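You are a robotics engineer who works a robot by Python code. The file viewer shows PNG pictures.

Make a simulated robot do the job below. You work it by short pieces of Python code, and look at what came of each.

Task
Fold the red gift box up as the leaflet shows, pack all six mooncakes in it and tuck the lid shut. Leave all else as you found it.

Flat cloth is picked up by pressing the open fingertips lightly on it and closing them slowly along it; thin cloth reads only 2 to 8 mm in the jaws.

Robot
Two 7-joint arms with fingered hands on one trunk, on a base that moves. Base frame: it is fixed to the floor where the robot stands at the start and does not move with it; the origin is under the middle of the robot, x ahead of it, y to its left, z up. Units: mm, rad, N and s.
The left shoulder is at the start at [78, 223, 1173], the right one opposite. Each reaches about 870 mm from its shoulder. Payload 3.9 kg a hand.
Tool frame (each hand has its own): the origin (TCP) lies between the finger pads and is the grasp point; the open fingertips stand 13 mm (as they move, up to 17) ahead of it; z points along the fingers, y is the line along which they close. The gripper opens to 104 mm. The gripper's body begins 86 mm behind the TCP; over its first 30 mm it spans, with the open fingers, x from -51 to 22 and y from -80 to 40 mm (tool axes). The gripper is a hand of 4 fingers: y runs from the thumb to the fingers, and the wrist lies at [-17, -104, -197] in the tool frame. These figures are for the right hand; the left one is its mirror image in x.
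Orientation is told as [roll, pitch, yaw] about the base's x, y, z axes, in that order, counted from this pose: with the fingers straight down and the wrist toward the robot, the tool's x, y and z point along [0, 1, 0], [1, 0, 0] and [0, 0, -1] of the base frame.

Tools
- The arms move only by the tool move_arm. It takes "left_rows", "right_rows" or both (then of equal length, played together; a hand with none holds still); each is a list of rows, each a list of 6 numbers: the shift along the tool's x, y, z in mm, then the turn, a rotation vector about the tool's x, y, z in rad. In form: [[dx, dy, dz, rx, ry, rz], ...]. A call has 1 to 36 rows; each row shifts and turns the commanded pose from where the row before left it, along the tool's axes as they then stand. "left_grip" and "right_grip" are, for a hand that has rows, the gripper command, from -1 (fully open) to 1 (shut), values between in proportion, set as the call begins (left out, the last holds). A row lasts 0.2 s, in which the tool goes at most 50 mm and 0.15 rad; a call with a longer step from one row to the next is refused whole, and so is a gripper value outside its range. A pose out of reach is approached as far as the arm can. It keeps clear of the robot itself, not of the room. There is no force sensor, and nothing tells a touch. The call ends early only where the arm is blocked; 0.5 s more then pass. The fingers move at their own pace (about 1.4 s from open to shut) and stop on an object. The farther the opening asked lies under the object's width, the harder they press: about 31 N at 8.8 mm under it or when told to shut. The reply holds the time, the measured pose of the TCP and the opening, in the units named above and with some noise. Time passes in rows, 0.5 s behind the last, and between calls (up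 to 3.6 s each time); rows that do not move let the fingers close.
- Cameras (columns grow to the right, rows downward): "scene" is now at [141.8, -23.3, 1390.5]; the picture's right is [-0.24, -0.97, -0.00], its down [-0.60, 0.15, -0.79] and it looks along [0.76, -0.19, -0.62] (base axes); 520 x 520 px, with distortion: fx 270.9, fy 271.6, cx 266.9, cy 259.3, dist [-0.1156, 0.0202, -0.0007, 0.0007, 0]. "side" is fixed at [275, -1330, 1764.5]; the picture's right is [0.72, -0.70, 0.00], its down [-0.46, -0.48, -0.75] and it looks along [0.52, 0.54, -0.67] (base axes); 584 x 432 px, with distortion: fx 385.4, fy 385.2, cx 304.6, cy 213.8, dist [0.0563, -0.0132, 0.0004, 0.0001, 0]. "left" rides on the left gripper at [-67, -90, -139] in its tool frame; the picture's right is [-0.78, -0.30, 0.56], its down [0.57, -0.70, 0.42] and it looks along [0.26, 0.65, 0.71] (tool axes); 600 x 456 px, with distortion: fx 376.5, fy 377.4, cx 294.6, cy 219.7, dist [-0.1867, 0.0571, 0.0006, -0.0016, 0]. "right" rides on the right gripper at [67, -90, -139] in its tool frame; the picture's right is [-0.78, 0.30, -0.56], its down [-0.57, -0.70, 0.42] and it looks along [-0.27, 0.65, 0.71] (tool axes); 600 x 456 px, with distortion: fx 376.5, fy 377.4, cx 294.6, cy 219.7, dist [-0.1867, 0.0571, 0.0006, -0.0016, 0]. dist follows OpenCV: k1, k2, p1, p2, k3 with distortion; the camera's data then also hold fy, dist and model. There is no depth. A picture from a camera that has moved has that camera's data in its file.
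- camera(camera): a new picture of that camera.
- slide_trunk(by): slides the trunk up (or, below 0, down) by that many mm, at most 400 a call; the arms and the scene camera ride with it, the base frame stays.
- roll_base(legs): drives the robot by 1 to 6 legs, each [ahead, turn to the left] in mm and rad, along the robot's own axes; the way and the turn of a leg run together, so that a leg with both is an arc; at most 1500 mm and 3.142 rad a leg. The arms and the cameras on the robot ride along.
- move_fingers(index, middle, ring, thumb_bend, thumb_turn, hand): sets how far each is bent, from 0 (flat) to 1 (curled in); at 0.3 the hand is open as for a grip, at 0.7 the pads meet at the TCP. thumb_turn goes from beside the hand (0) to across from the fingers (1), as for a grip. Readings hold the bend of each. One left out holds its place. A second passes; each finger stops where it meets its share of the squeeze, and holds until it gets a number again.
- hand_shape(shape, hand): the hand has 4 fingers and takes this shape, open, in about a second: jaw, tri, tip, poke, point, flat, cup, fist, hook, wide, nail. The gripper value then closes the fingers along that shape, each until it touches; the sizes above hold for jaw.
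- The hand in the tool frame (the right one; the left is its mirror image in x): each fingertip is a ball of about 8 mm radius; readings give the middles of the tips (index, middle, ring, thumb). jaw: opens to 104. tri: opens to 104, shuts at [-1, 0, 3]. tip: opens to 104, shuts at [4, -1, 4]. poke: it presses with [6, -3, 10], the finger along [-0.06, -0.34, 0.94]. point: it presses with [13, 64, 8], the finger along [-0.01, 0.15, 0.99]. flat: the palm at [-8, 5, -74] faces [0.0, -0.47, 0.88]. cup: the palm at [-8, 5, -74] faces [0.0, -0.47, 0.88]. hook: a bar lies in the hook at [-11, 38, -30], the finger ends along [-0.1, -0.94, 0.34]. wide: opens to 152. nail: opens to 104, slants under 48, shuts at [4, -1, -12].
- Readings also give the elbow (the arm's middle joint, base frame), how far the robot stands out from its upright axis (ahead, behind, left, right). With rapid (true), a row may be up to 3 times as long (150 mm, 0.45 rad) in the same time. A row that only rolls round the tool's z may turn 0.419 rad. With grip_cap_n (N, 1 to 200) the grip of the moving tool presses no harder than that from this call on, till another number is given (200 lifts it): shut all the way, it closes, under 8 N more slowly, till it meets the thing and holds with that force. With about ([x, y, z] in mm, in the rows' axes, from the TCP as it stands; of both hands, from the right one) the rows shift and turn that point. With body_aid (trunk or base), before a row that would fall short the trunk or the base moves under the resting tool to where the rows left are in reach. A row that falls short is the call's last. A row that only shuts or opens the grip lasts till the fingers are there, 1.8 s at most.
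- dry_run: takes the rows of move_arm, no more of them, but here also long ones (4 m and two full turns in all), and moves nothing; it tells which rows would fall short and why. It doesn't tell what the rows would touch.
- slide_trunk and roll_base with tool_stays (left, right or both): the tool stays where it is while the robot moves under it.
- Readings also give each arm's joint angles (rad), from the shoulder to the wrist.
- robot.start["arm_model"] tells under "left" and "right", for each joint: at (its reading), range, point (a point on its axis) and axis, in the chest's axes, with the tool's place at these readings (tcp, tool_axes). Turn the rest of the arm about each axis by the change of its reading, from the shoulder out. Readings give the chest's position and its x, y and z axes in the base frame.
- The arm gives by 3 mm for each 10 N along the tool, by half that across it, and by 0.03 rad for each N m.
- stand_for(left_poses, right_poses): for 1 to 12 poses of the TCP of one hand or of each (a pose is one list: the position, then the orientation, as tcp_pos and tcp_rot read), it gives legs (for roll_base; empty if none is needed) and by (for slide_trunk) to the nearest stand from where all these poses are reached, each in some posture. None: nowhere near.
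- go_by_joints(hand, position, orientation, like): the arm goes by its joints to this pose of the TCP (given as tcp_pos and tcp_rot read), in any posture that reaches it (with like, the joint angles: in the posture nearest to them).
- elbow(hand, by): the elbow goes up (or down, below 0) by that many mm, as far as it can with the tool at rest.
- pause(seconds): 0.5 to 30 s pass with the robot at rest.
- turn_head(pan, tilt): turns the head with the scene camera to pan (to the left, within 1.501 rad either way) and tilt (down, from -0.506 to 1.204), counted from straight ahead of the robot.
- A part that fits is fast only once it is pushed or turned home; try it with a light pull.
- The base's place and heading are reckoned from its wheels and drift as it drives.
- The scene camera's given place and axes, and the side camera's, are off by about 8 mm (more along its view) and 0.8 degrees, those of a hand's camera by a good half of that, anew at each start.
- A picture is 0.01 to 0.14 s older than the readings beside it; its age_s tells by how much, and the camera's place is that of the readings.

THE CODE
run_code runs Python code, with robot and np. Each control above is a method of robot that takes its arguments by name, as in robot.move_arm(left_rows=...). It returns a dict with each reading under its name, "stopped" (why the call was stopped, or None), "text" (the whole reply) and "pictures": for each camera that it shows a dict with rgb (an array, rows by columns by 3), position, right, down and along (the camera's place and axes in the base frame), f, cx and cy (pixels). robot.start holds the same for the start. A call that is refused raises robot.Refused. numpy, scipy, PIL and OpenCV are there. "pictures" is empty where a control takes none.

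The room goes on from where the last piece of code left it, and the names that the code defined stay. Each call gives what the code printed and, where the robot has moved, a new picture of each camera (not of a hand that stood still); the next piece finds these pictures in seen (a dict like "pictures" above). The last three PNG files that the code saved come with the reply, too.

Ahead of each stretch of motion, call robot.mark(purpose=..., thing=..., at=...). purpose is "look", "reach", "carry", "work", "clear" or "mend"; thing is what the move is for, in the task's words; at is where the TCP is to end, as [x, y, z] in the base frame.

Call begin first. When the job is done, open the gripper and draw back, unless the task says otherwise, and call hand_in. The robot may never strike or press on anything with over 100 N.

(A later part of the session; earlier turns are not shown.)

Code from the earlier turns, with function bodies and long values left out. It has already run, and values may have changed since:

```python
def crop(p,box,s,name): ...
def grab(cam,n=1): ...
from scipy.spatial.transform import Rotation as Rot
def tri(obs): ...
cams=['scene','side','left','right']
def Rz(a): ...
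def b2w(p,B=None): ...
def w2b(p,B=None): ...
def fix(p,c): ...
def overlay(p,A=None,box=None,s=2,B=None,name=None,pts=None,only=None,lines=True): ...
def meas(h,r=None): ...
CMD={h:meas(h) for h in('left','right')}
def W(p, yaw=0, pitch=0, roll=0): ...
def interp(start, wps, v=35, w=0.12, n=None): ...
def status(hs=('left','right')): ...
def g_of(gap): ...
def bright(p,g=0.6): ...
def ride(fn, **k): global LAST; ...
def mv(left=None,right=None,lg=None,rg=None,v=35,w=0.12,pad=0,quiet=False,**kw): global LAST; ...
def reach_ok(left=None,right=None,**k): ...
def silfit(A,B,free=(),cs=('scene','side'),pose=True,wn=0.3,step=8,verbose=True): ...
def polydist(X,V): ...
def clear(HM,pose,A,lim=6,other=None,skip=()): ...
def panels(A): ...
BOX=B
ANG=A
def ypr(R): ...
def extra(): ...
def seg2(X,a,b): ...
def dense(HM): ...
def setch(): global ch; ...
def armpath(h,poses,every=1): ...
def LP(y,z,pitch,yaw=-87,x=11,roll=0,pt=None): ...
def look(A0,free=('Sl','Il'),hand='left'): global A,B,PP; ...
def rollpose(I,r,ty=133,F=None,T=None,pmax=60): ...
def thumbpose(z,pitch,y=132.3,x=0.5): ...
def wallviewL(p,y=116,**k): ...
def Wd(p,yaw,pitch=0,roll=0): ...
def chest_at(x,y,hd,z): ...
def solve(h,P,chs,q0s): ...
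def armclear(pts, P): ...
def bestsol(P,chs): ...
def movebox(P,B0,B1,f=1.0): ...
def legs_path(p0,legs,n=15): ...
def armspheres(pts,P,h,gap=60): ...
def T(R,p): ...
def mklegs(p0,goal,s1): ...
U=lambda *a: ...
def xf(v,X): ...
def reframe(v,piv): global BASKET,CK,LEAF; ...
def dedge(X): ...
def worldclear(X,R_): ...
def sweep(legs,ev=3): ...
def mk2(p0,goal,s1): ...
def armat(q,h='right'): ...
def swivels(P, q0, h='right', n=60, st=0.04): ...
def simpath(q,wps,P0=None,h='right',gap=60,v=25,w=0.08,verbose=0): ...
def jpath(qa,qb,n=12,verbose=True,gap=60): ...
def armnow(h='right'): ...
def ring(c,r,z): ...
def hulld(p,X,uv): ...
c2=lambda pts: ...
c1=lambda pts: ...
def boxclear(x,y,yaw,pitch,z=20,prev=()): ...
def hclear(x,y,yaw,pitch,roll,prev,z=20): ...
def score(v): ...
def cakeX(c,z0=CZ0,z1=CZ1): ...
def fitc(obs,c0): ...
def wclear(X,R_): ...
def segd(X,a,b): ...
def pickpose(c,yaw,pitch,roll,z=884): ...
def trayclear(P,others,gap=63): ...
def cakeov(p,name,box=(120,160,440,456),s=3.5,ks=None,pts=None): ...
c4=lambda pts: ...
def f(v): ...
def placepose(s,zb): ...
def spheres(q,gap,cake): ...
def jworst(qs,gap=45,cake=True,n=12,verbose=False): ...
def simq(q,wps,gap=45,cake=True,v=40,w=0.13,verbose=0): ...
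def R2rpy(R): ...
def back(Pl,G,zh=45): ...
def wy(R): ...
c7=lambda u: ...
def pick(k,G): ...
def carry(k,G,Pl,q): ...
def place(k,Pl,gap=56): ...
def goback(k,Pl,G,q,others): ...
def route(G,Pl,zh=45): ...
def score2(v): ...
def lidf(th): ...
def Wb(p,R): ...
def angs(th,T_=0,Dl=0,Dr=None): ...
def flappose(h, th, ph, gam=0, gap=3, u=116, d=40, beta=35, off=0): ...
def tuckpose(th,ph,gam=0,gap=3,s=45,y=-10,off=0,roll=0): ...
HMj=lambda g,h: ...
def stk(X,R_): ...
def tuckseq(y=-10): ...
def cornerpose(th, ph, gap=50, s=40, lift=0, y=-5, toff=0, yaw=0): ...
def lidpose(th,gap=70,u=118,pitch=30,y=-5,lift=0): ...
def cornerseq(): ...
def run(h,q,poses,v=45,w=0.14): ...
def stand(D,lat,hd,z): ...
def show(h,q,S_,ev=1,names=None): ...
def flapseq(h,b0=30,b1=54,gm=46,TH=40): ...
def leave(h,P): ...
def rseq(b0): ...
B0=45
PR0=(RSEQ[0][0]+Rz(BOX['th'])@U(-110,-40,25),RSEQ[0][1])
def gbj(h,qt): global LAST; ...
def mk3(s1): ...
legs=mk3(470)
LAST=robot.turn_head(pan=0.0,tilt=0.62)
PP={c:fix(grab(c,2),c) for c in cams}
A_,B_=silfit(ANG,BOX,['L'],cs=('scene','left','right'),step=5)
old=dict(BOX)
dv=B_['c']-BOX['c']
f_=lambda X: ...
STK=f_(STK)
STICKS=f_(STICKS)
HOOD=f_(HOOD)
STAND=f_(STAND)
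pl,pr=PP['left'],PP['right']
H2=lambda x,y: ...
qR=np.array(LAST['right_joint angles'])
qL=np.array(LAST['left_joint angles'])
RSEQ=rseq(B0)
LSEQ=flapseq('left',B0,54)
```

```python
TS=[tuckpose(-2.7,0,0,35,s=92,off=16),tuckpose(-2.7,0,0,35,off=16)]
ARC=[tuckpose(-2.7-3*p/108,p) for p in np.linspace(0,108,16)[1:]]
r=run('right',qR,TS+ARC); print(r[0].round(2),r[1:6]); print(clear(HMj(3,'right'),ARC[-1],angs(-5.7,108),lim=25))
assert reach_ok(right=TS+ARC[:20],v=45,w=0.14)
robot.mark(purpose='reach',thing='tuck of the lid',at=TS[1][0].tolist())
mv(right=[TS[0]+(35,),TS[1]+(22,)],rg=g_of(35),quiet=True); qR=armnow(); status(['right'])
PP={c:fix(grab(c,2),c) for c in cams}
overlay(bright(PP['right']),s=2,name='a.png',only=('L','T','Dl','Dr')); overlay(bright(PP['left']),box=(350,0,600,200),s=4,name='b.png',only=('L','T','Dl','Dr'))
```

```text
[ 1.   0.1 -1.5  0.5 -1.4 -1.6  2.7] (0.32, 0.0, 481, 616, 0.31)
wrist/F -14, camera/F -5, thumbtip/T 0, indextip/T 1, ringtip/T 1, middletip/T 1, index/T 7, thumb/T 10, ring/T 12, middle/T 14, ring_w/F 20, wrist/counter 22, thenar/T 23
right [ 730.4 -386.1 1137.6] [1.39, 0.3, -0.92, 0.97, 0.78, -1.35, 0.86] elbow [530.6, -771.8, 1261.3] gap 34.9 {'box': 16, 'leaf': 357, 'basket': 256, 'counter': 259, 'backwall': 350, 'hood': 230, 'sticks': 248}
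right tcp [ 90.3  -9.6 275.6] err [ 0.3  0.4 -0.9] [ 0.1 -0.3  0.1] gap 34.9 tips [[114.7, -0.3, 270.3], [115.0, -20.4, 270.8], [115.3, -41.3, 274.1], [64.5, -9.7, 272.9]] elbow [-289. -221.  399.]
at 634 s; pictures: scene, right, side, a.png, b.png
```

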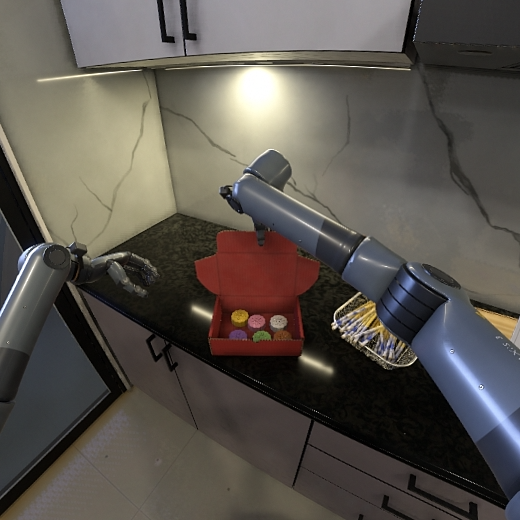

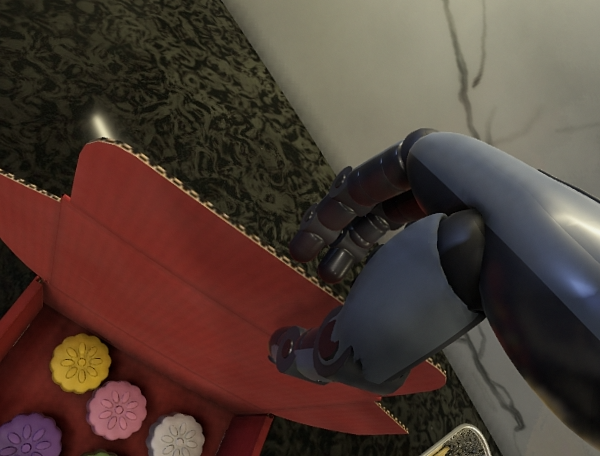

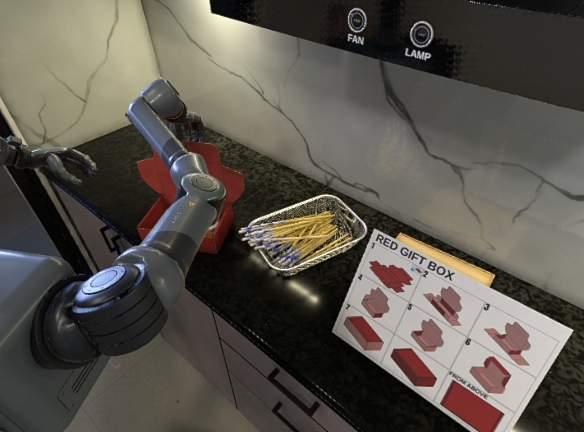

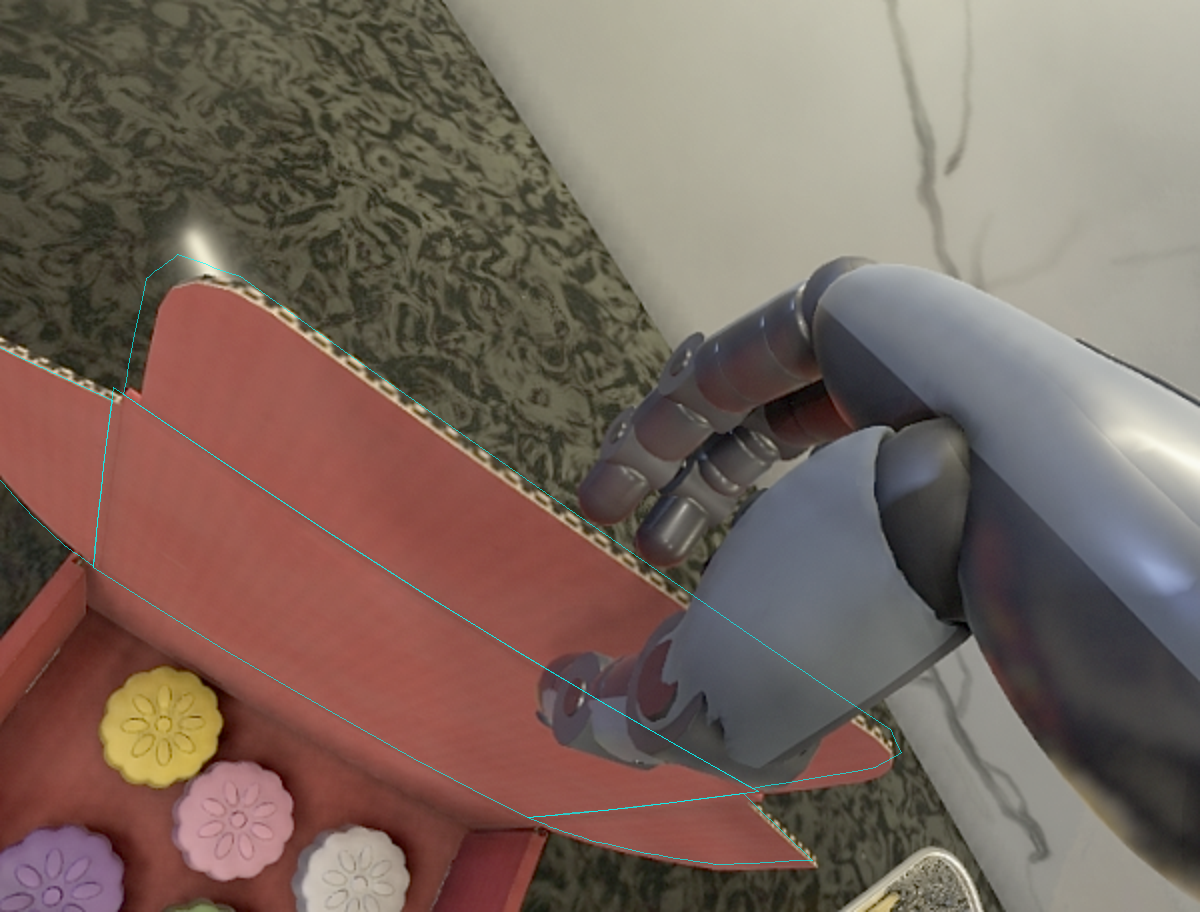

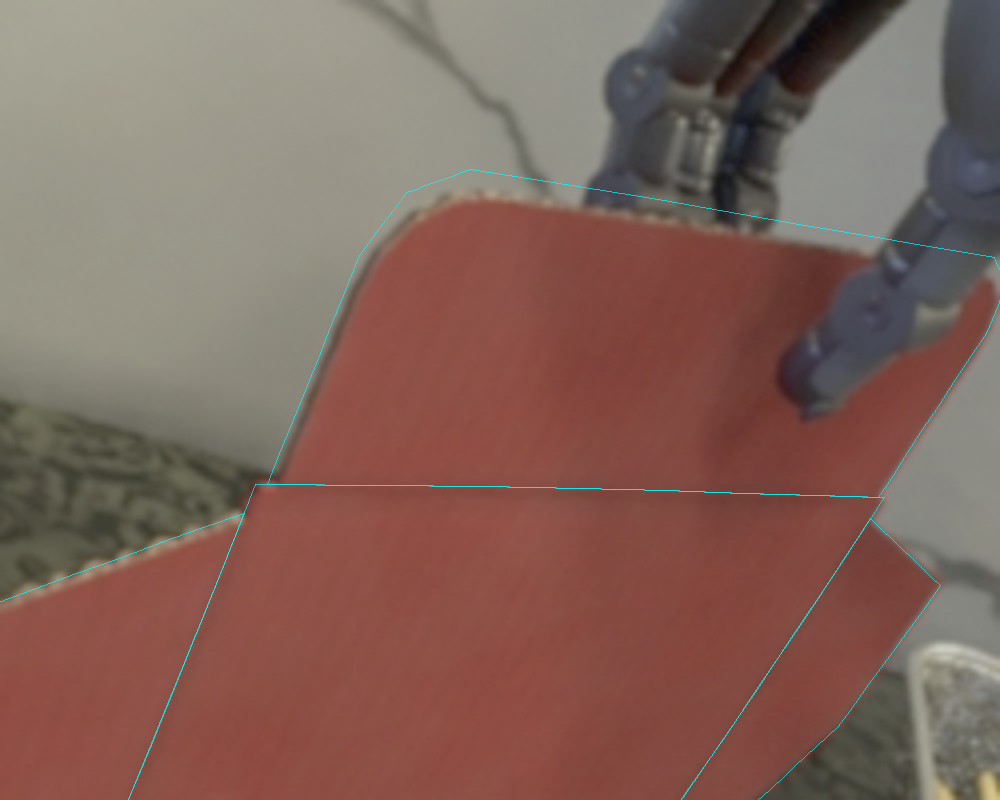

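```python
ARC=[tuckpose(-2.7-1.3*p/80,p) for p in np.linspace(0,80,11)[1:]]
print(clear(HMj(3,'right'),ARC[-1],angs(-4,80),lim=25))
PUSH=[tuckpose(-4,p,p-80,45,s=45-0.14*(p-80),off=0.5) for p in(84,90,97,104,112)]
print(clear(HMj(45,'right'),PUSH[-1],angs(-4,112),lim=25)); r=run('right',qR,ARC+PUSH); print(r[0].round(2),r[1:6])
robot.mark(purpose='work',thing='tuck of the lid',at=PUSH[-1][0].tolist())
mv(right=[CMD['right']],rg=1,grip_cap_n=12,quiet=True); print(LAST['right_finger_gap'],LAST['right_fingertips'])
mv(right=ARC,w=0.145,quiet=True); qR=armnow(); status(['right'])
PP={c:fix(grab(c,2),c) for c in cams}
overlay(bright(PP['left']),A=angs(-4,80),box=(300,20,600,440),s=2.5,name='b.png')
```

```text
thumbtip/T 1, indextip/T 1, middletip/T 1, ringtip/T 1, index/T 6, thumb/T 10, ring/T 11, middle/T 14, thenar/T 24
indextip/T -0, middletip/T -0, ringtip/T 2, index/T 10, ring/T 15, middle/T 15
[ 0.9  0.4 -1.4  1.1 -1.2 -1.2  2.3] (0.69, 0.0, 480, 576, 0.23)
0.2 [[8.0, 5.1, 2.7], [-10.4, 4.5, 3.7], [-30.2, 3.7, 0.0], [-0.3, -10.1, 3.5]]
right [ 690.1 -412.9 1103.9] [0.93, 0.49, -1.35, 1.26, -1.08, -1.24, 2.17] elbow [533.6, -875.1, 1138.4] gap 0.1 {'box': 31, 'leaf': 252, 'basket': 168, 'counter': 134, 'backwall': 431, 'hood': 393, 'sticks': 127}
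right tcp [ 41.9  -9.8 241.9] err [-1.7  0.2  2.7] [-0.  -0.3  0.3] gap 0.1 tips [[47.3, -3.1, 247.4], [48.3, -20.3, 246.4], [45.6, -39.8, 247.5], [42.6, -9.9, 233.6]] elbow [-343. -309.  276.]
at 638 s; pictures: scene, right, side, b.png
```

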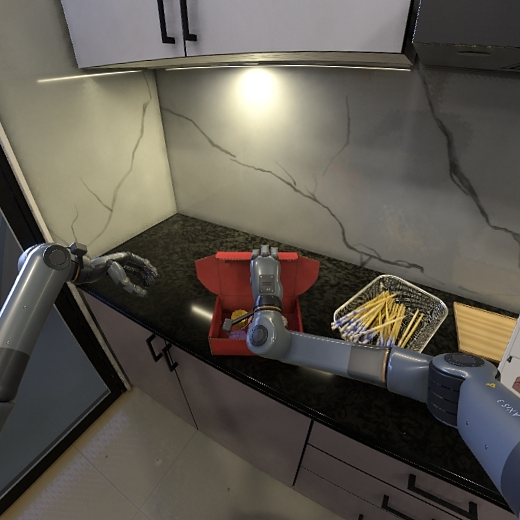

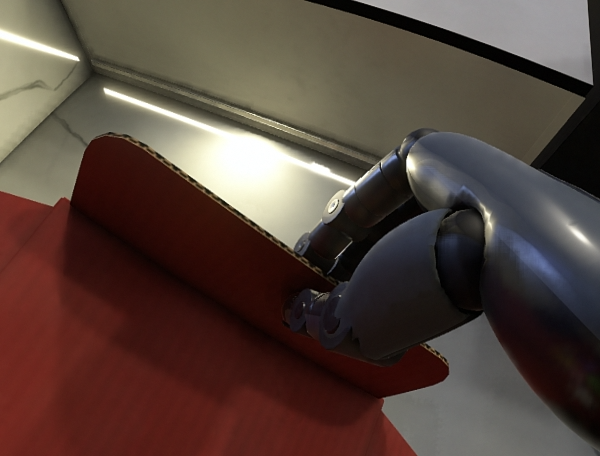

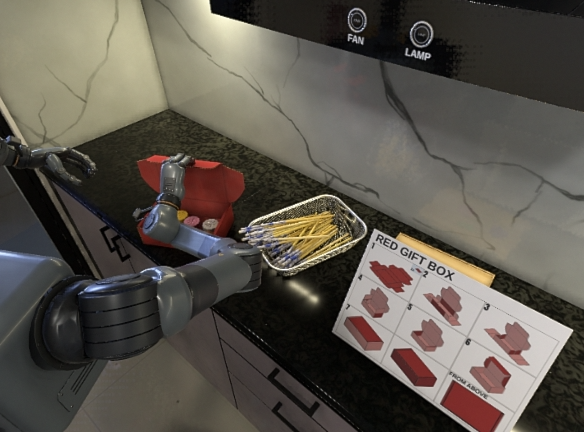

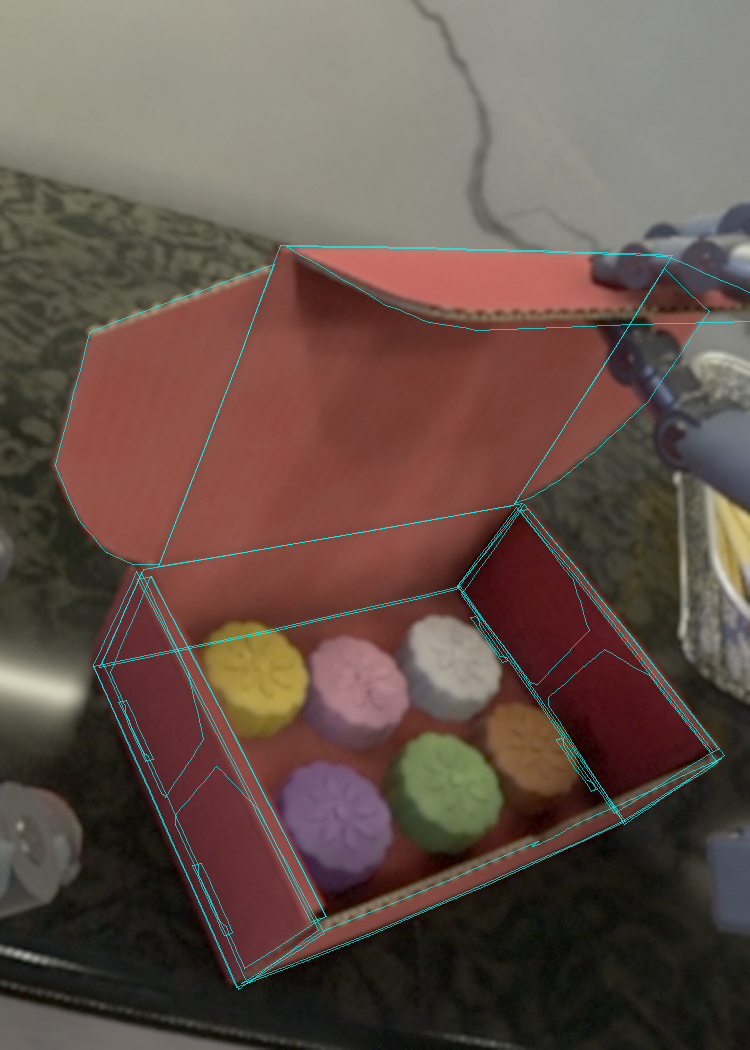

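```python
PUSH=[tuckpose(-4,p,p-80,g_,s=45-0.14*(p-80),off=-0.5) for p,g_ in((81,15),(84,30),(89,45),(96,45),(103,45),(110,45),(114,45))]
mv(right=PUSH,rg=g_of(45),grip_cap_n=200,w=0.145,quiet=True); qR=armnow(); status(['right'])
PP={c:fix(grab(c,2),c) for c in cams}
A_,B_=silfit(angs(-4,112),BOX,['L','T'],cs=('left','side'),pose=False,step=5)
overlay(bright(PP['left']),A=A_,box=(300,20,600,440),s=2.5,name='b.png')
```

```text
right [ 685.7 -414.5 1057.2] [0.88, 0.42, -1.39, 1.14, -1.15, -1.27, 2.27] elbow [517.8, -867.8, 1123.6] gap 53.2 {'box': 24, 'leaf': 260, 'basket': 148, 'counter': 86, 'backwall': 425, 'hood': 409, 'sticks': 119}
right tcp [ 37.4  -8.7 195.2] err [-1.7  1.3  1.8] [ 0.3 -0.2  0.1] gap 53.2 tips [[50.7, 1.4, 228.1], [48.4, -20.2, 230.3], [44.9, -41.3, 229.3], [33.3, -9.3, 164.5]] elbow [-353. -294.  262.]
{'F': 88.0, 'B': 88.7, 'L': -3.0, 'EBl': 89.0, 'EBr': 89.0, 'EFl': 89.0, 'EFr': 89.0, 'TR': 0.0, 'Sl': 90.0, 'Il': 180.0, 'Sr': 90.0, 'Ir': 180.0, 'T': 146.1, 'Dl': 0.0, 'Dr': 0.0} ([649.7, -427.9, 862.0], 33.45) cost 6482
at 641 s; pictures: scene, right, side, b.png
```

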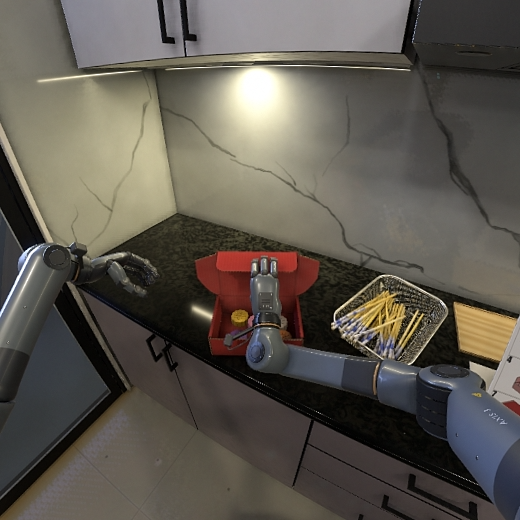

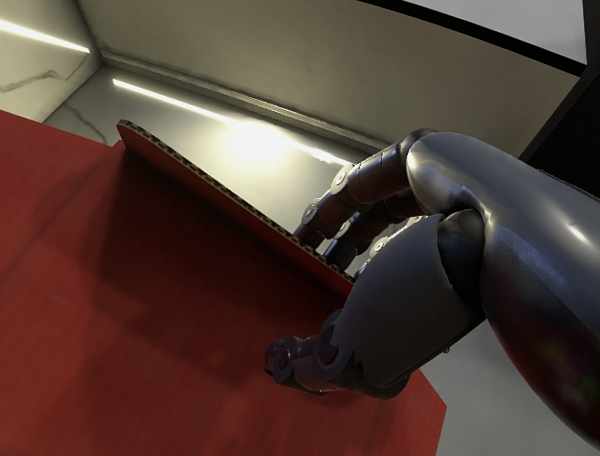

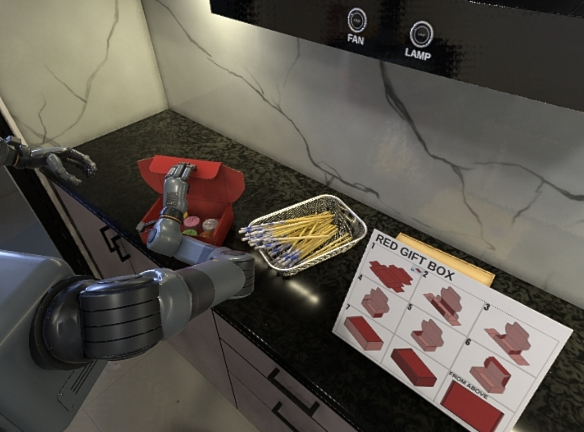

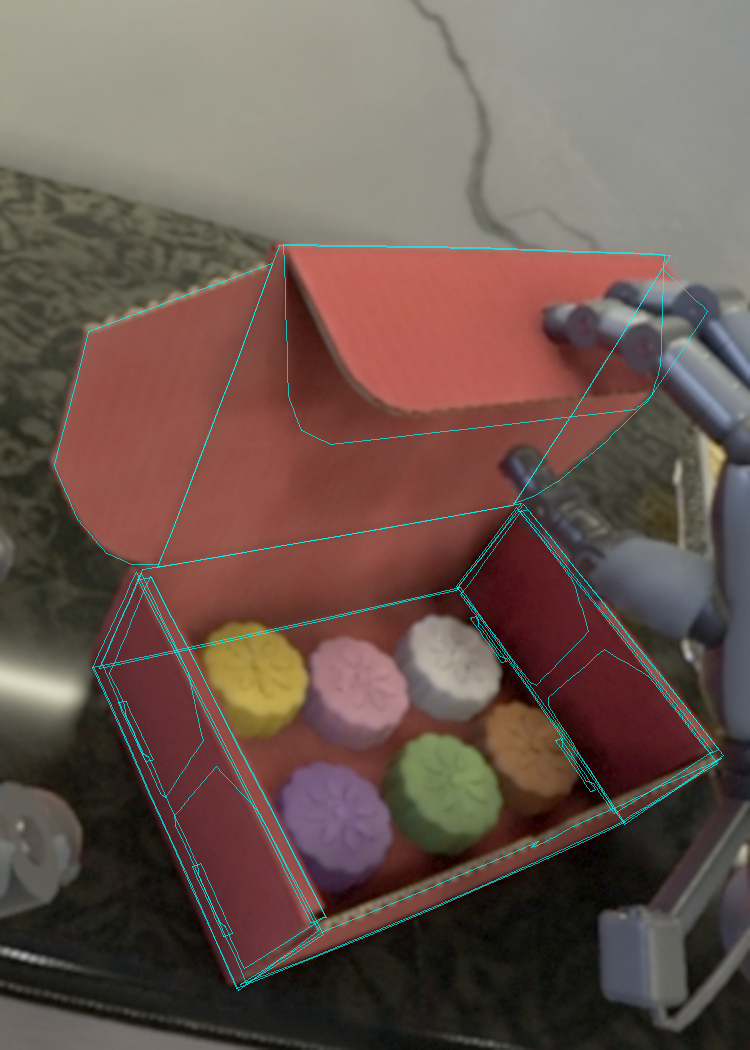

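```python
def pathclear(h,wps,A,gap,lim=15,v=15,P0=None):
    HM_=HMj(gap,h); worst={}
    for P in interp(P0 or CMD[h],[w[:2] for w in wps],v,0.06):
        X=w2b(P[0]+HM_[1]@P[1].T)
        for k,V in panels(A).items():
            if k in('L','T','Dl','Dr','F','Rl','Rr'):
                d=polydist(X,V)-HM_[2]; i=d.argmin()
                if d[i]<min(lim,worst.get(k,(99,))[0]): worst[k]=(round(d[i]),HM_[0][i],w2b(P[0]).round().tolist())
    return worst
TH0=-3.5
FA={h:[flappose(h,TH0,0,0,35,u=114,d=92,beta=B0,off=16),flappose(h,TH0,0,0,35,u=114,d=42,beta=B0,off=16)] for h in CMD}
P=CMD['right']; B_R=Rz(BOX['th'])
o1=(P[0]+B_R@U(-18,0,22),P[1]); o2=(P[0]+B_R@U(-60,-10,45),P[1])
from scipy.spatial.transform import Slerp
def sl(Ra,Rb,t): return Slerp([0,1],Rot.from_matrix([Ra,Rb]))(t).as_matrix()
o3=(b2w(U(-15,-150,235)),sl(P[1],FA['right'][0][1],0.5)); o4=(b2w(U(48,-222,205)),sl(P[1],FA['right'][0][1],0.88))
RW=[o1+(20,),o2+(35,),o3+(45,),o4+(40,),FA['right'][0]+(30,),FA['right'][1]+(20,)]
print(pathclear('right',RW[2:],angs(TH0,55),45,P0=o2),pathclear('left',FA['left'],angs(TH0,55),40))
r=run('right',qR,RW); print(r[0].round(2),r[1:6]); print(run('right',r[0],flapseq('right',B0,54)[2:])[1:6])
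print(min(stk(*armspheres(armat(q_)[1],armat(q_)[0],'right')) for q_ in r[6]))
```

```text
{} {}
[ 1.7  0.8 -2.4  1.2  0.8  0.5  2.3] (0.14, 0.0, 387, 594, 0.42)
(0.01, 0.0, 413, 558, 0.27)
88.9809039358859
at 641 s; pictures: none, as the robot has not moved
```

```python
print(ypr(FA['right'][0][1]),ypr(P[1]))
for via in([W([-25,-90,285],-10,35,10),W([35,-195,262],-5,8,30)],[W([-25,-90,290],-20,30,15),W([35,-195,262],-10,5,30)],[W([-20,-100,285],0,30,5),W([40,-195,262],0,5,25)]):
    RW=[o1+(20,),o2+(35,),via[0]+(45,),via[1]+(45,),FA['right'][0]+(35,),FA['right'][1]+(20,)]
    r=run('right',qR,RW); print(pathclear('right',RW[2:],angs(TH0,55),45,P0=o2),r[0].round(2),r[1:6],round(max(x[5] for x in r[6]),2),len(r[6])); r2=run('right',r[0],flapseq('right',B0,54)[2:]); print('   ',r2[0].round(2),r2[1:6])
```

```text
[ 0.  -3.5 45. ] [ 0. 76.  0.]
{} [ 1.   0.8 -0.8  1.2  1.6 -0.7  0.6] (0.47, 0.0, 381, 594, 0.29) -0.73 19
    [ 0.1  0.4 -0.7  1.7 -0.8 -0.6  3. ] (0.01, 0.0, 413, 558, 0.39)
{} [ 0.9  0.7 -0.6  1.2  1.4 -0.9  0.6] (0.5, 0.0, 389, 595, 0.27) -0.86 19
    [ 0.1  0.4 -0.6  1.7 -0.8 -0.6  3. ] (0.02, 0.0, 415, 559, 0.33)
{} [ 1.   0.8 -0.9  1.2  1.6 -0.7  0.6] (0.45, 0.0, 383, 594, 0.31) -0.71 18
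    [ 0.1  0.4 -0.6  1.7 -0.8 -0.6  3. ] (0.02, 0.0, 413, 558, 0.41)
at 641 s; pictures: none, as the robot has not moved
```

```python
via=[W([-25,-90,290],-20,30,15),W([35,-195,262],-10,5,30)]
RW=[o1+(20,),o2+(35,),via[0]+(45,),via[1]+(45,),FA['right'][0]+(35,),FA['right'][1]+(20,)]
nR=len(interp(CMD['right'],RW[:-1],45,0.14))
LW=[(p_,R_) for p_,R_ in interp(CMD['left'],[FA['left'][0]],n=nR)]+[FA['left'][1]+(20,)]
assert reach_ok(left=LW,right=RW,v=45,w=0.14)
robot.mark(purpose='reach',thing='dust flaps',at=FA['right'][1][0].tolist())
mv(left=LW,right=RW,lg=g_of(36),rg=g_of(36),v=45,w=0.14); qR=armnow(); qL=armnow('left')
PP={c:fix(grab(c,2),c) for c in cams}
A_=angs(TH0,50)
overlay(bright(PP['left']),A=A_,s=2,name='a.png'); overlay(bright(PP['right']),A=A_,s=2,name='b.png'); overlay(PP['scene'],A=A_,box=(140,190,380,380),s=5,name='c.png')
```

```text
left tcp [ 86.8 157.9 188.8] err [-0.8  0.1 -1. ] [-0.  -0.3 -0.3] gap 37.2 tips [[113.0, 148.7, 191.2], [112.8, 163.2, 177.0], [112.0, 180.9, 163.8], [60.0, 156.5, 188.9]] elbow [-359.  310.  273.]
right tcp [  88.6 -156.8  188.8] err [ 1.1  1.1 -1. ] [-0.4 -0.3  0.1] gap 35.3 tips [[114.6, -146.8, 190.8], [114.1, -162.0, 176.6], [112.8, -179.5, 164.6], [61.7, -154.5, 188.6]] elbow [-356. -375.  312.]
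right [ 810.1 -509.8 1050.8] [0.88, 0.7, -0.6, 1.22, 1.38, -0.87, 0.61] elbow [559.3, -936.6, 1174.5] gap 35.3 {'box': 15, 'leaf': 202, 'basket': 115, 'counter': 154, 'backwall': 266, 'hood': 315, 'sticks': 104}
left [ 635.1 -248.3 1050.8] [0.79, 0.51, -0.2, 1.16, 1.14, -1.09, 0.44] elbow [178.9, -367.3, 1135.0] gap 37.2 {'box': 16, 'leaf': 744, 'basket': 346, 'counter': 154, 'backwall': 455, 'hood': 541, 'sticks': 355}
at 645 s; pictures: scene, right, left, side, a.png, b.png, c.png
```

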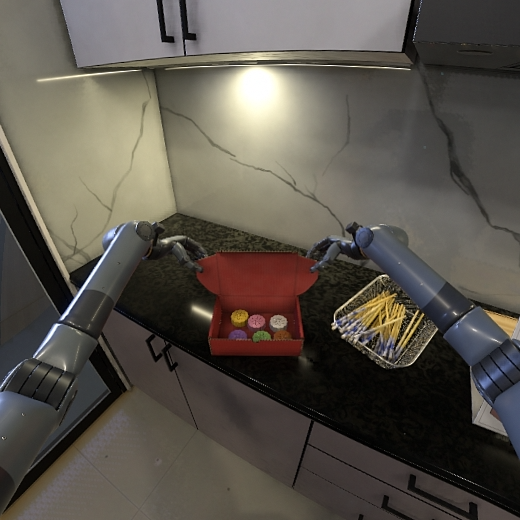

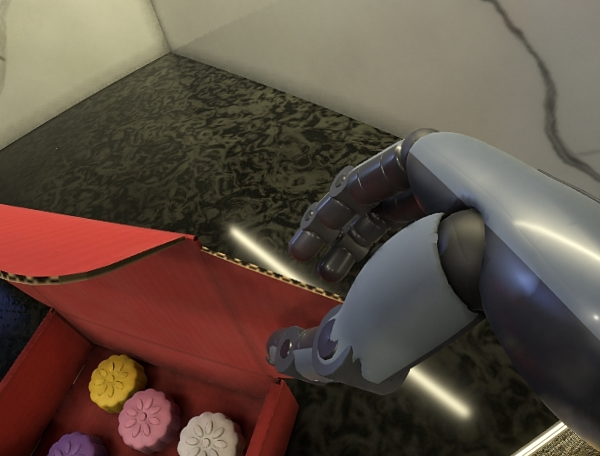

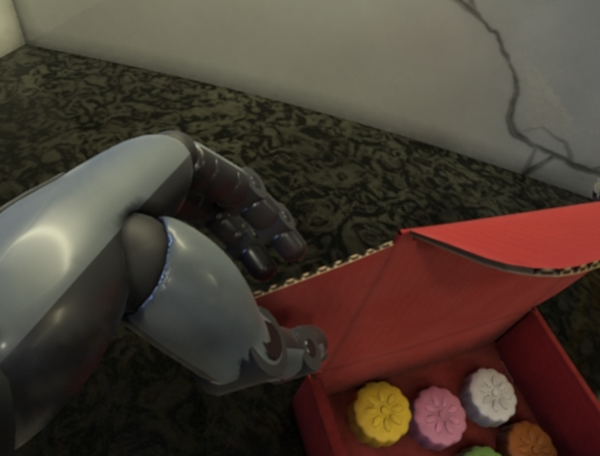

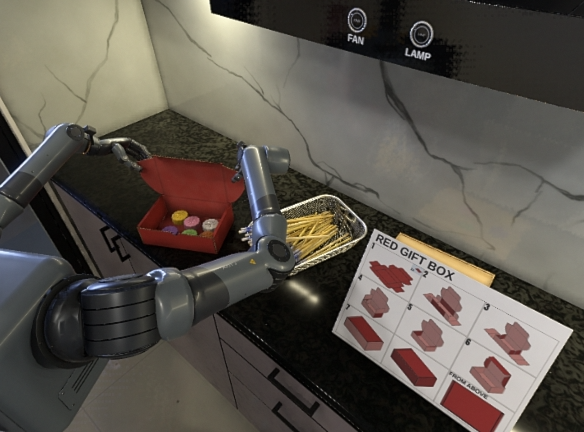

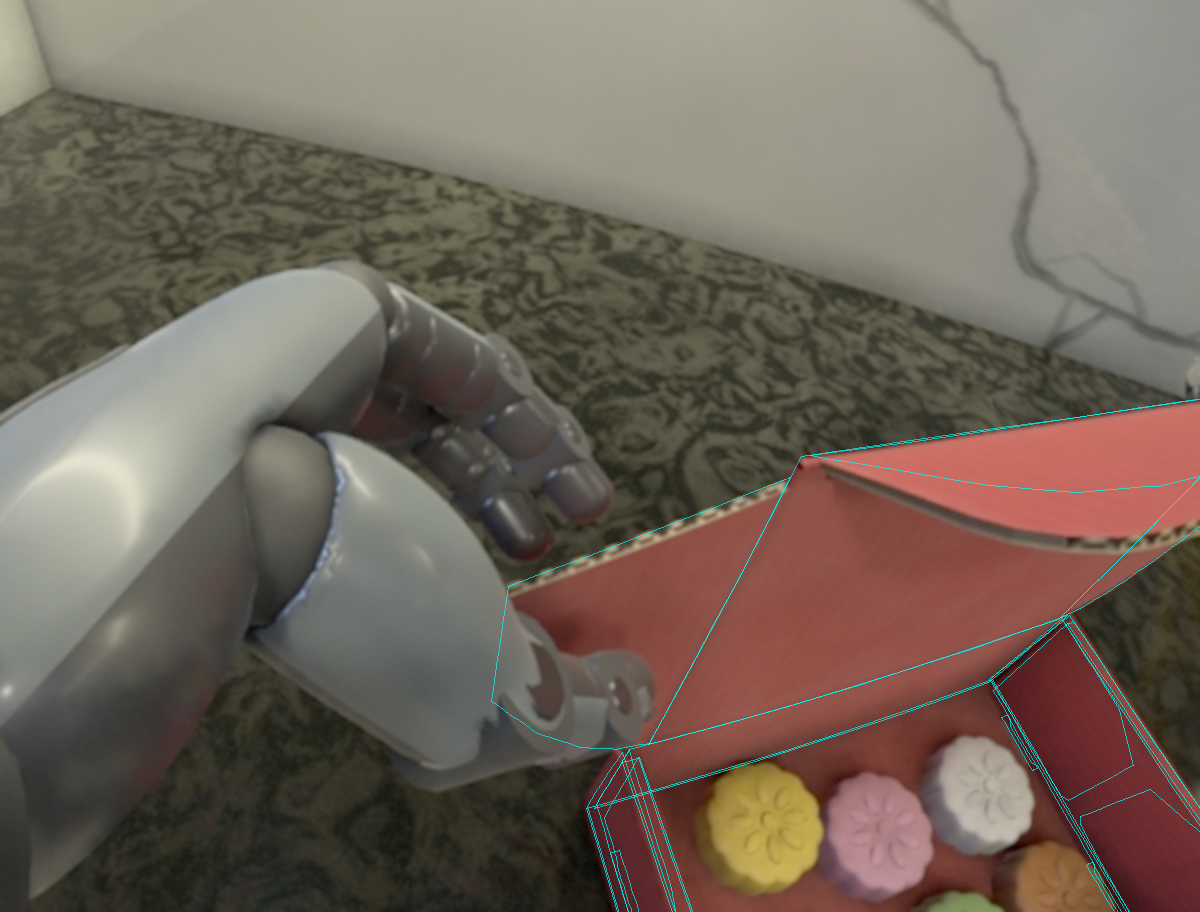

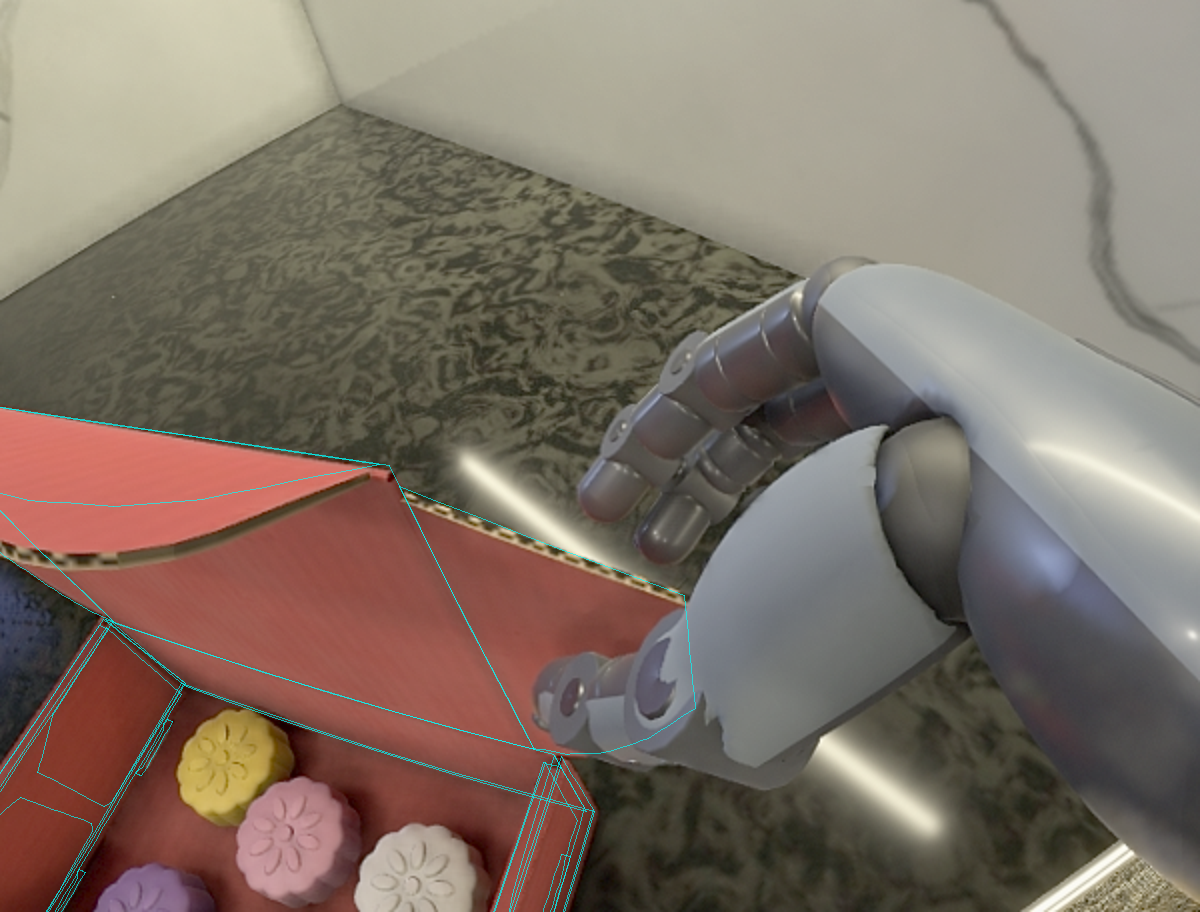

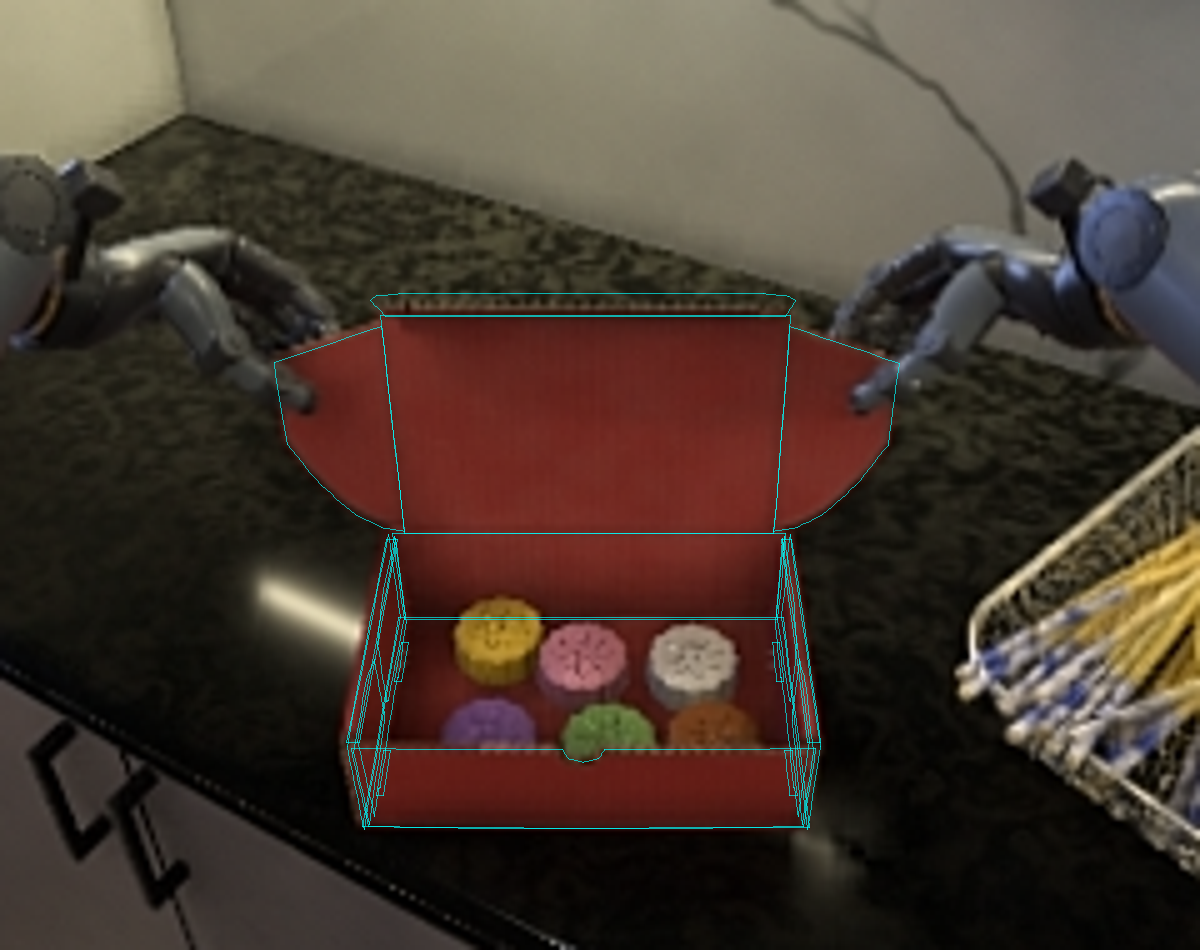

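```python
PA={h:[flappose(h,TH0-3*min(1,p/28),p,0,3,u=114,d=42,beta=B0,off=2.3*min(1,p/14)) for p in np.linspace(0,58,9)[1:]] for h in CMD}
assert reach_ok(left=PA['left'],right=PA['right'],w=0.145)
robot.mark(purpose='work',thing='dust flaps',at=PA['right'][-1][0].tolist())
mv(left=[CMD['left']],right=[CMD['right']],lg=1,rg=1,grip_cap_n=12,quiet=True)
for h in CMD: print(LAST[h+'_finger_gap'],LAST[h+'_fingertips'])
mv(left=PA['left'],right=PA['right'],w=0.145); qR=armnow(); qL=armnow('left')
PP={c:fix(grab(c,2),c) for c in cams}
A_=angs(-6.5,62,58)
overlay(bright(PP['left']),A=A_,s=2,name='a.png'); overlay(bright(PP['right']),A=A_,s=2,name='b.png'); overlay(PP['scene'],A=A_,box=(140,190,380,380),s=5,name='c.png')
```

```text
0.0 [[-6.4, 3.3, 3.5], [11.2, 4.2, 3.8], [29.9, 1.9, 1.2], [-0.4, -11.1, 2.9]]
0.0 [[6.8, 5.2, 2.7], [-10.8, 4.0, 3.6], [-30.8, 4.1, 1.2], [-0.1, -9.8, 3.0]]
left tcp [ 56.3 140.3 193. ] err [-0.8  1.6 -0.4] [ 0.4 -0.3 -0.3] gap 0.0 tips [[64.0, 138.0, 193.6], [52.9, 145.9, 182.7], [38.4, 154.1, 172.8], [51.9, 129.1, 191.4]] elbow [-405.  258.  202.]
right tcp [  57.9 -140.4  194.7] err [ 0.9 -1.7  1.3] [-0.3 -0.5 -0.1] gap 0.0 tips [[66.7, -141.3, 196.7], [54.6, -146.6, 184.9], [41.2, -155.8, 174.8], [53.5, -131.5, 192.2]] elbow [-374. -342.  249.]
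right [ 775.5 -513.1 1056.7] [0.74, 0.54, -0.74, 1.6, 0.1, -1.39, 2.14] elbow [526.4, -919.7, 1111.3] gap 0.0 {'box': 8, 'leaf': 234, 'basket': 96, 'counter': 166, 'backwall': 349, 'hood': 313, 'sticks': 80}
left [ 619.4 -279.8 1055. ] [0.57, 0.28, -0.41, 1.58, -0.13, -1.36, 1.82] elbow [169.7, -435.6, 1064.3] gap 0.0 {'box': 9, 'leaf': 664, 'basket': 323, 'counter': 165, 'backwall': 498, 'hood': 439, 'sticks': 321}
at 650 s; pictures: scene, right, left, side, a.png, b.png, c.png
```

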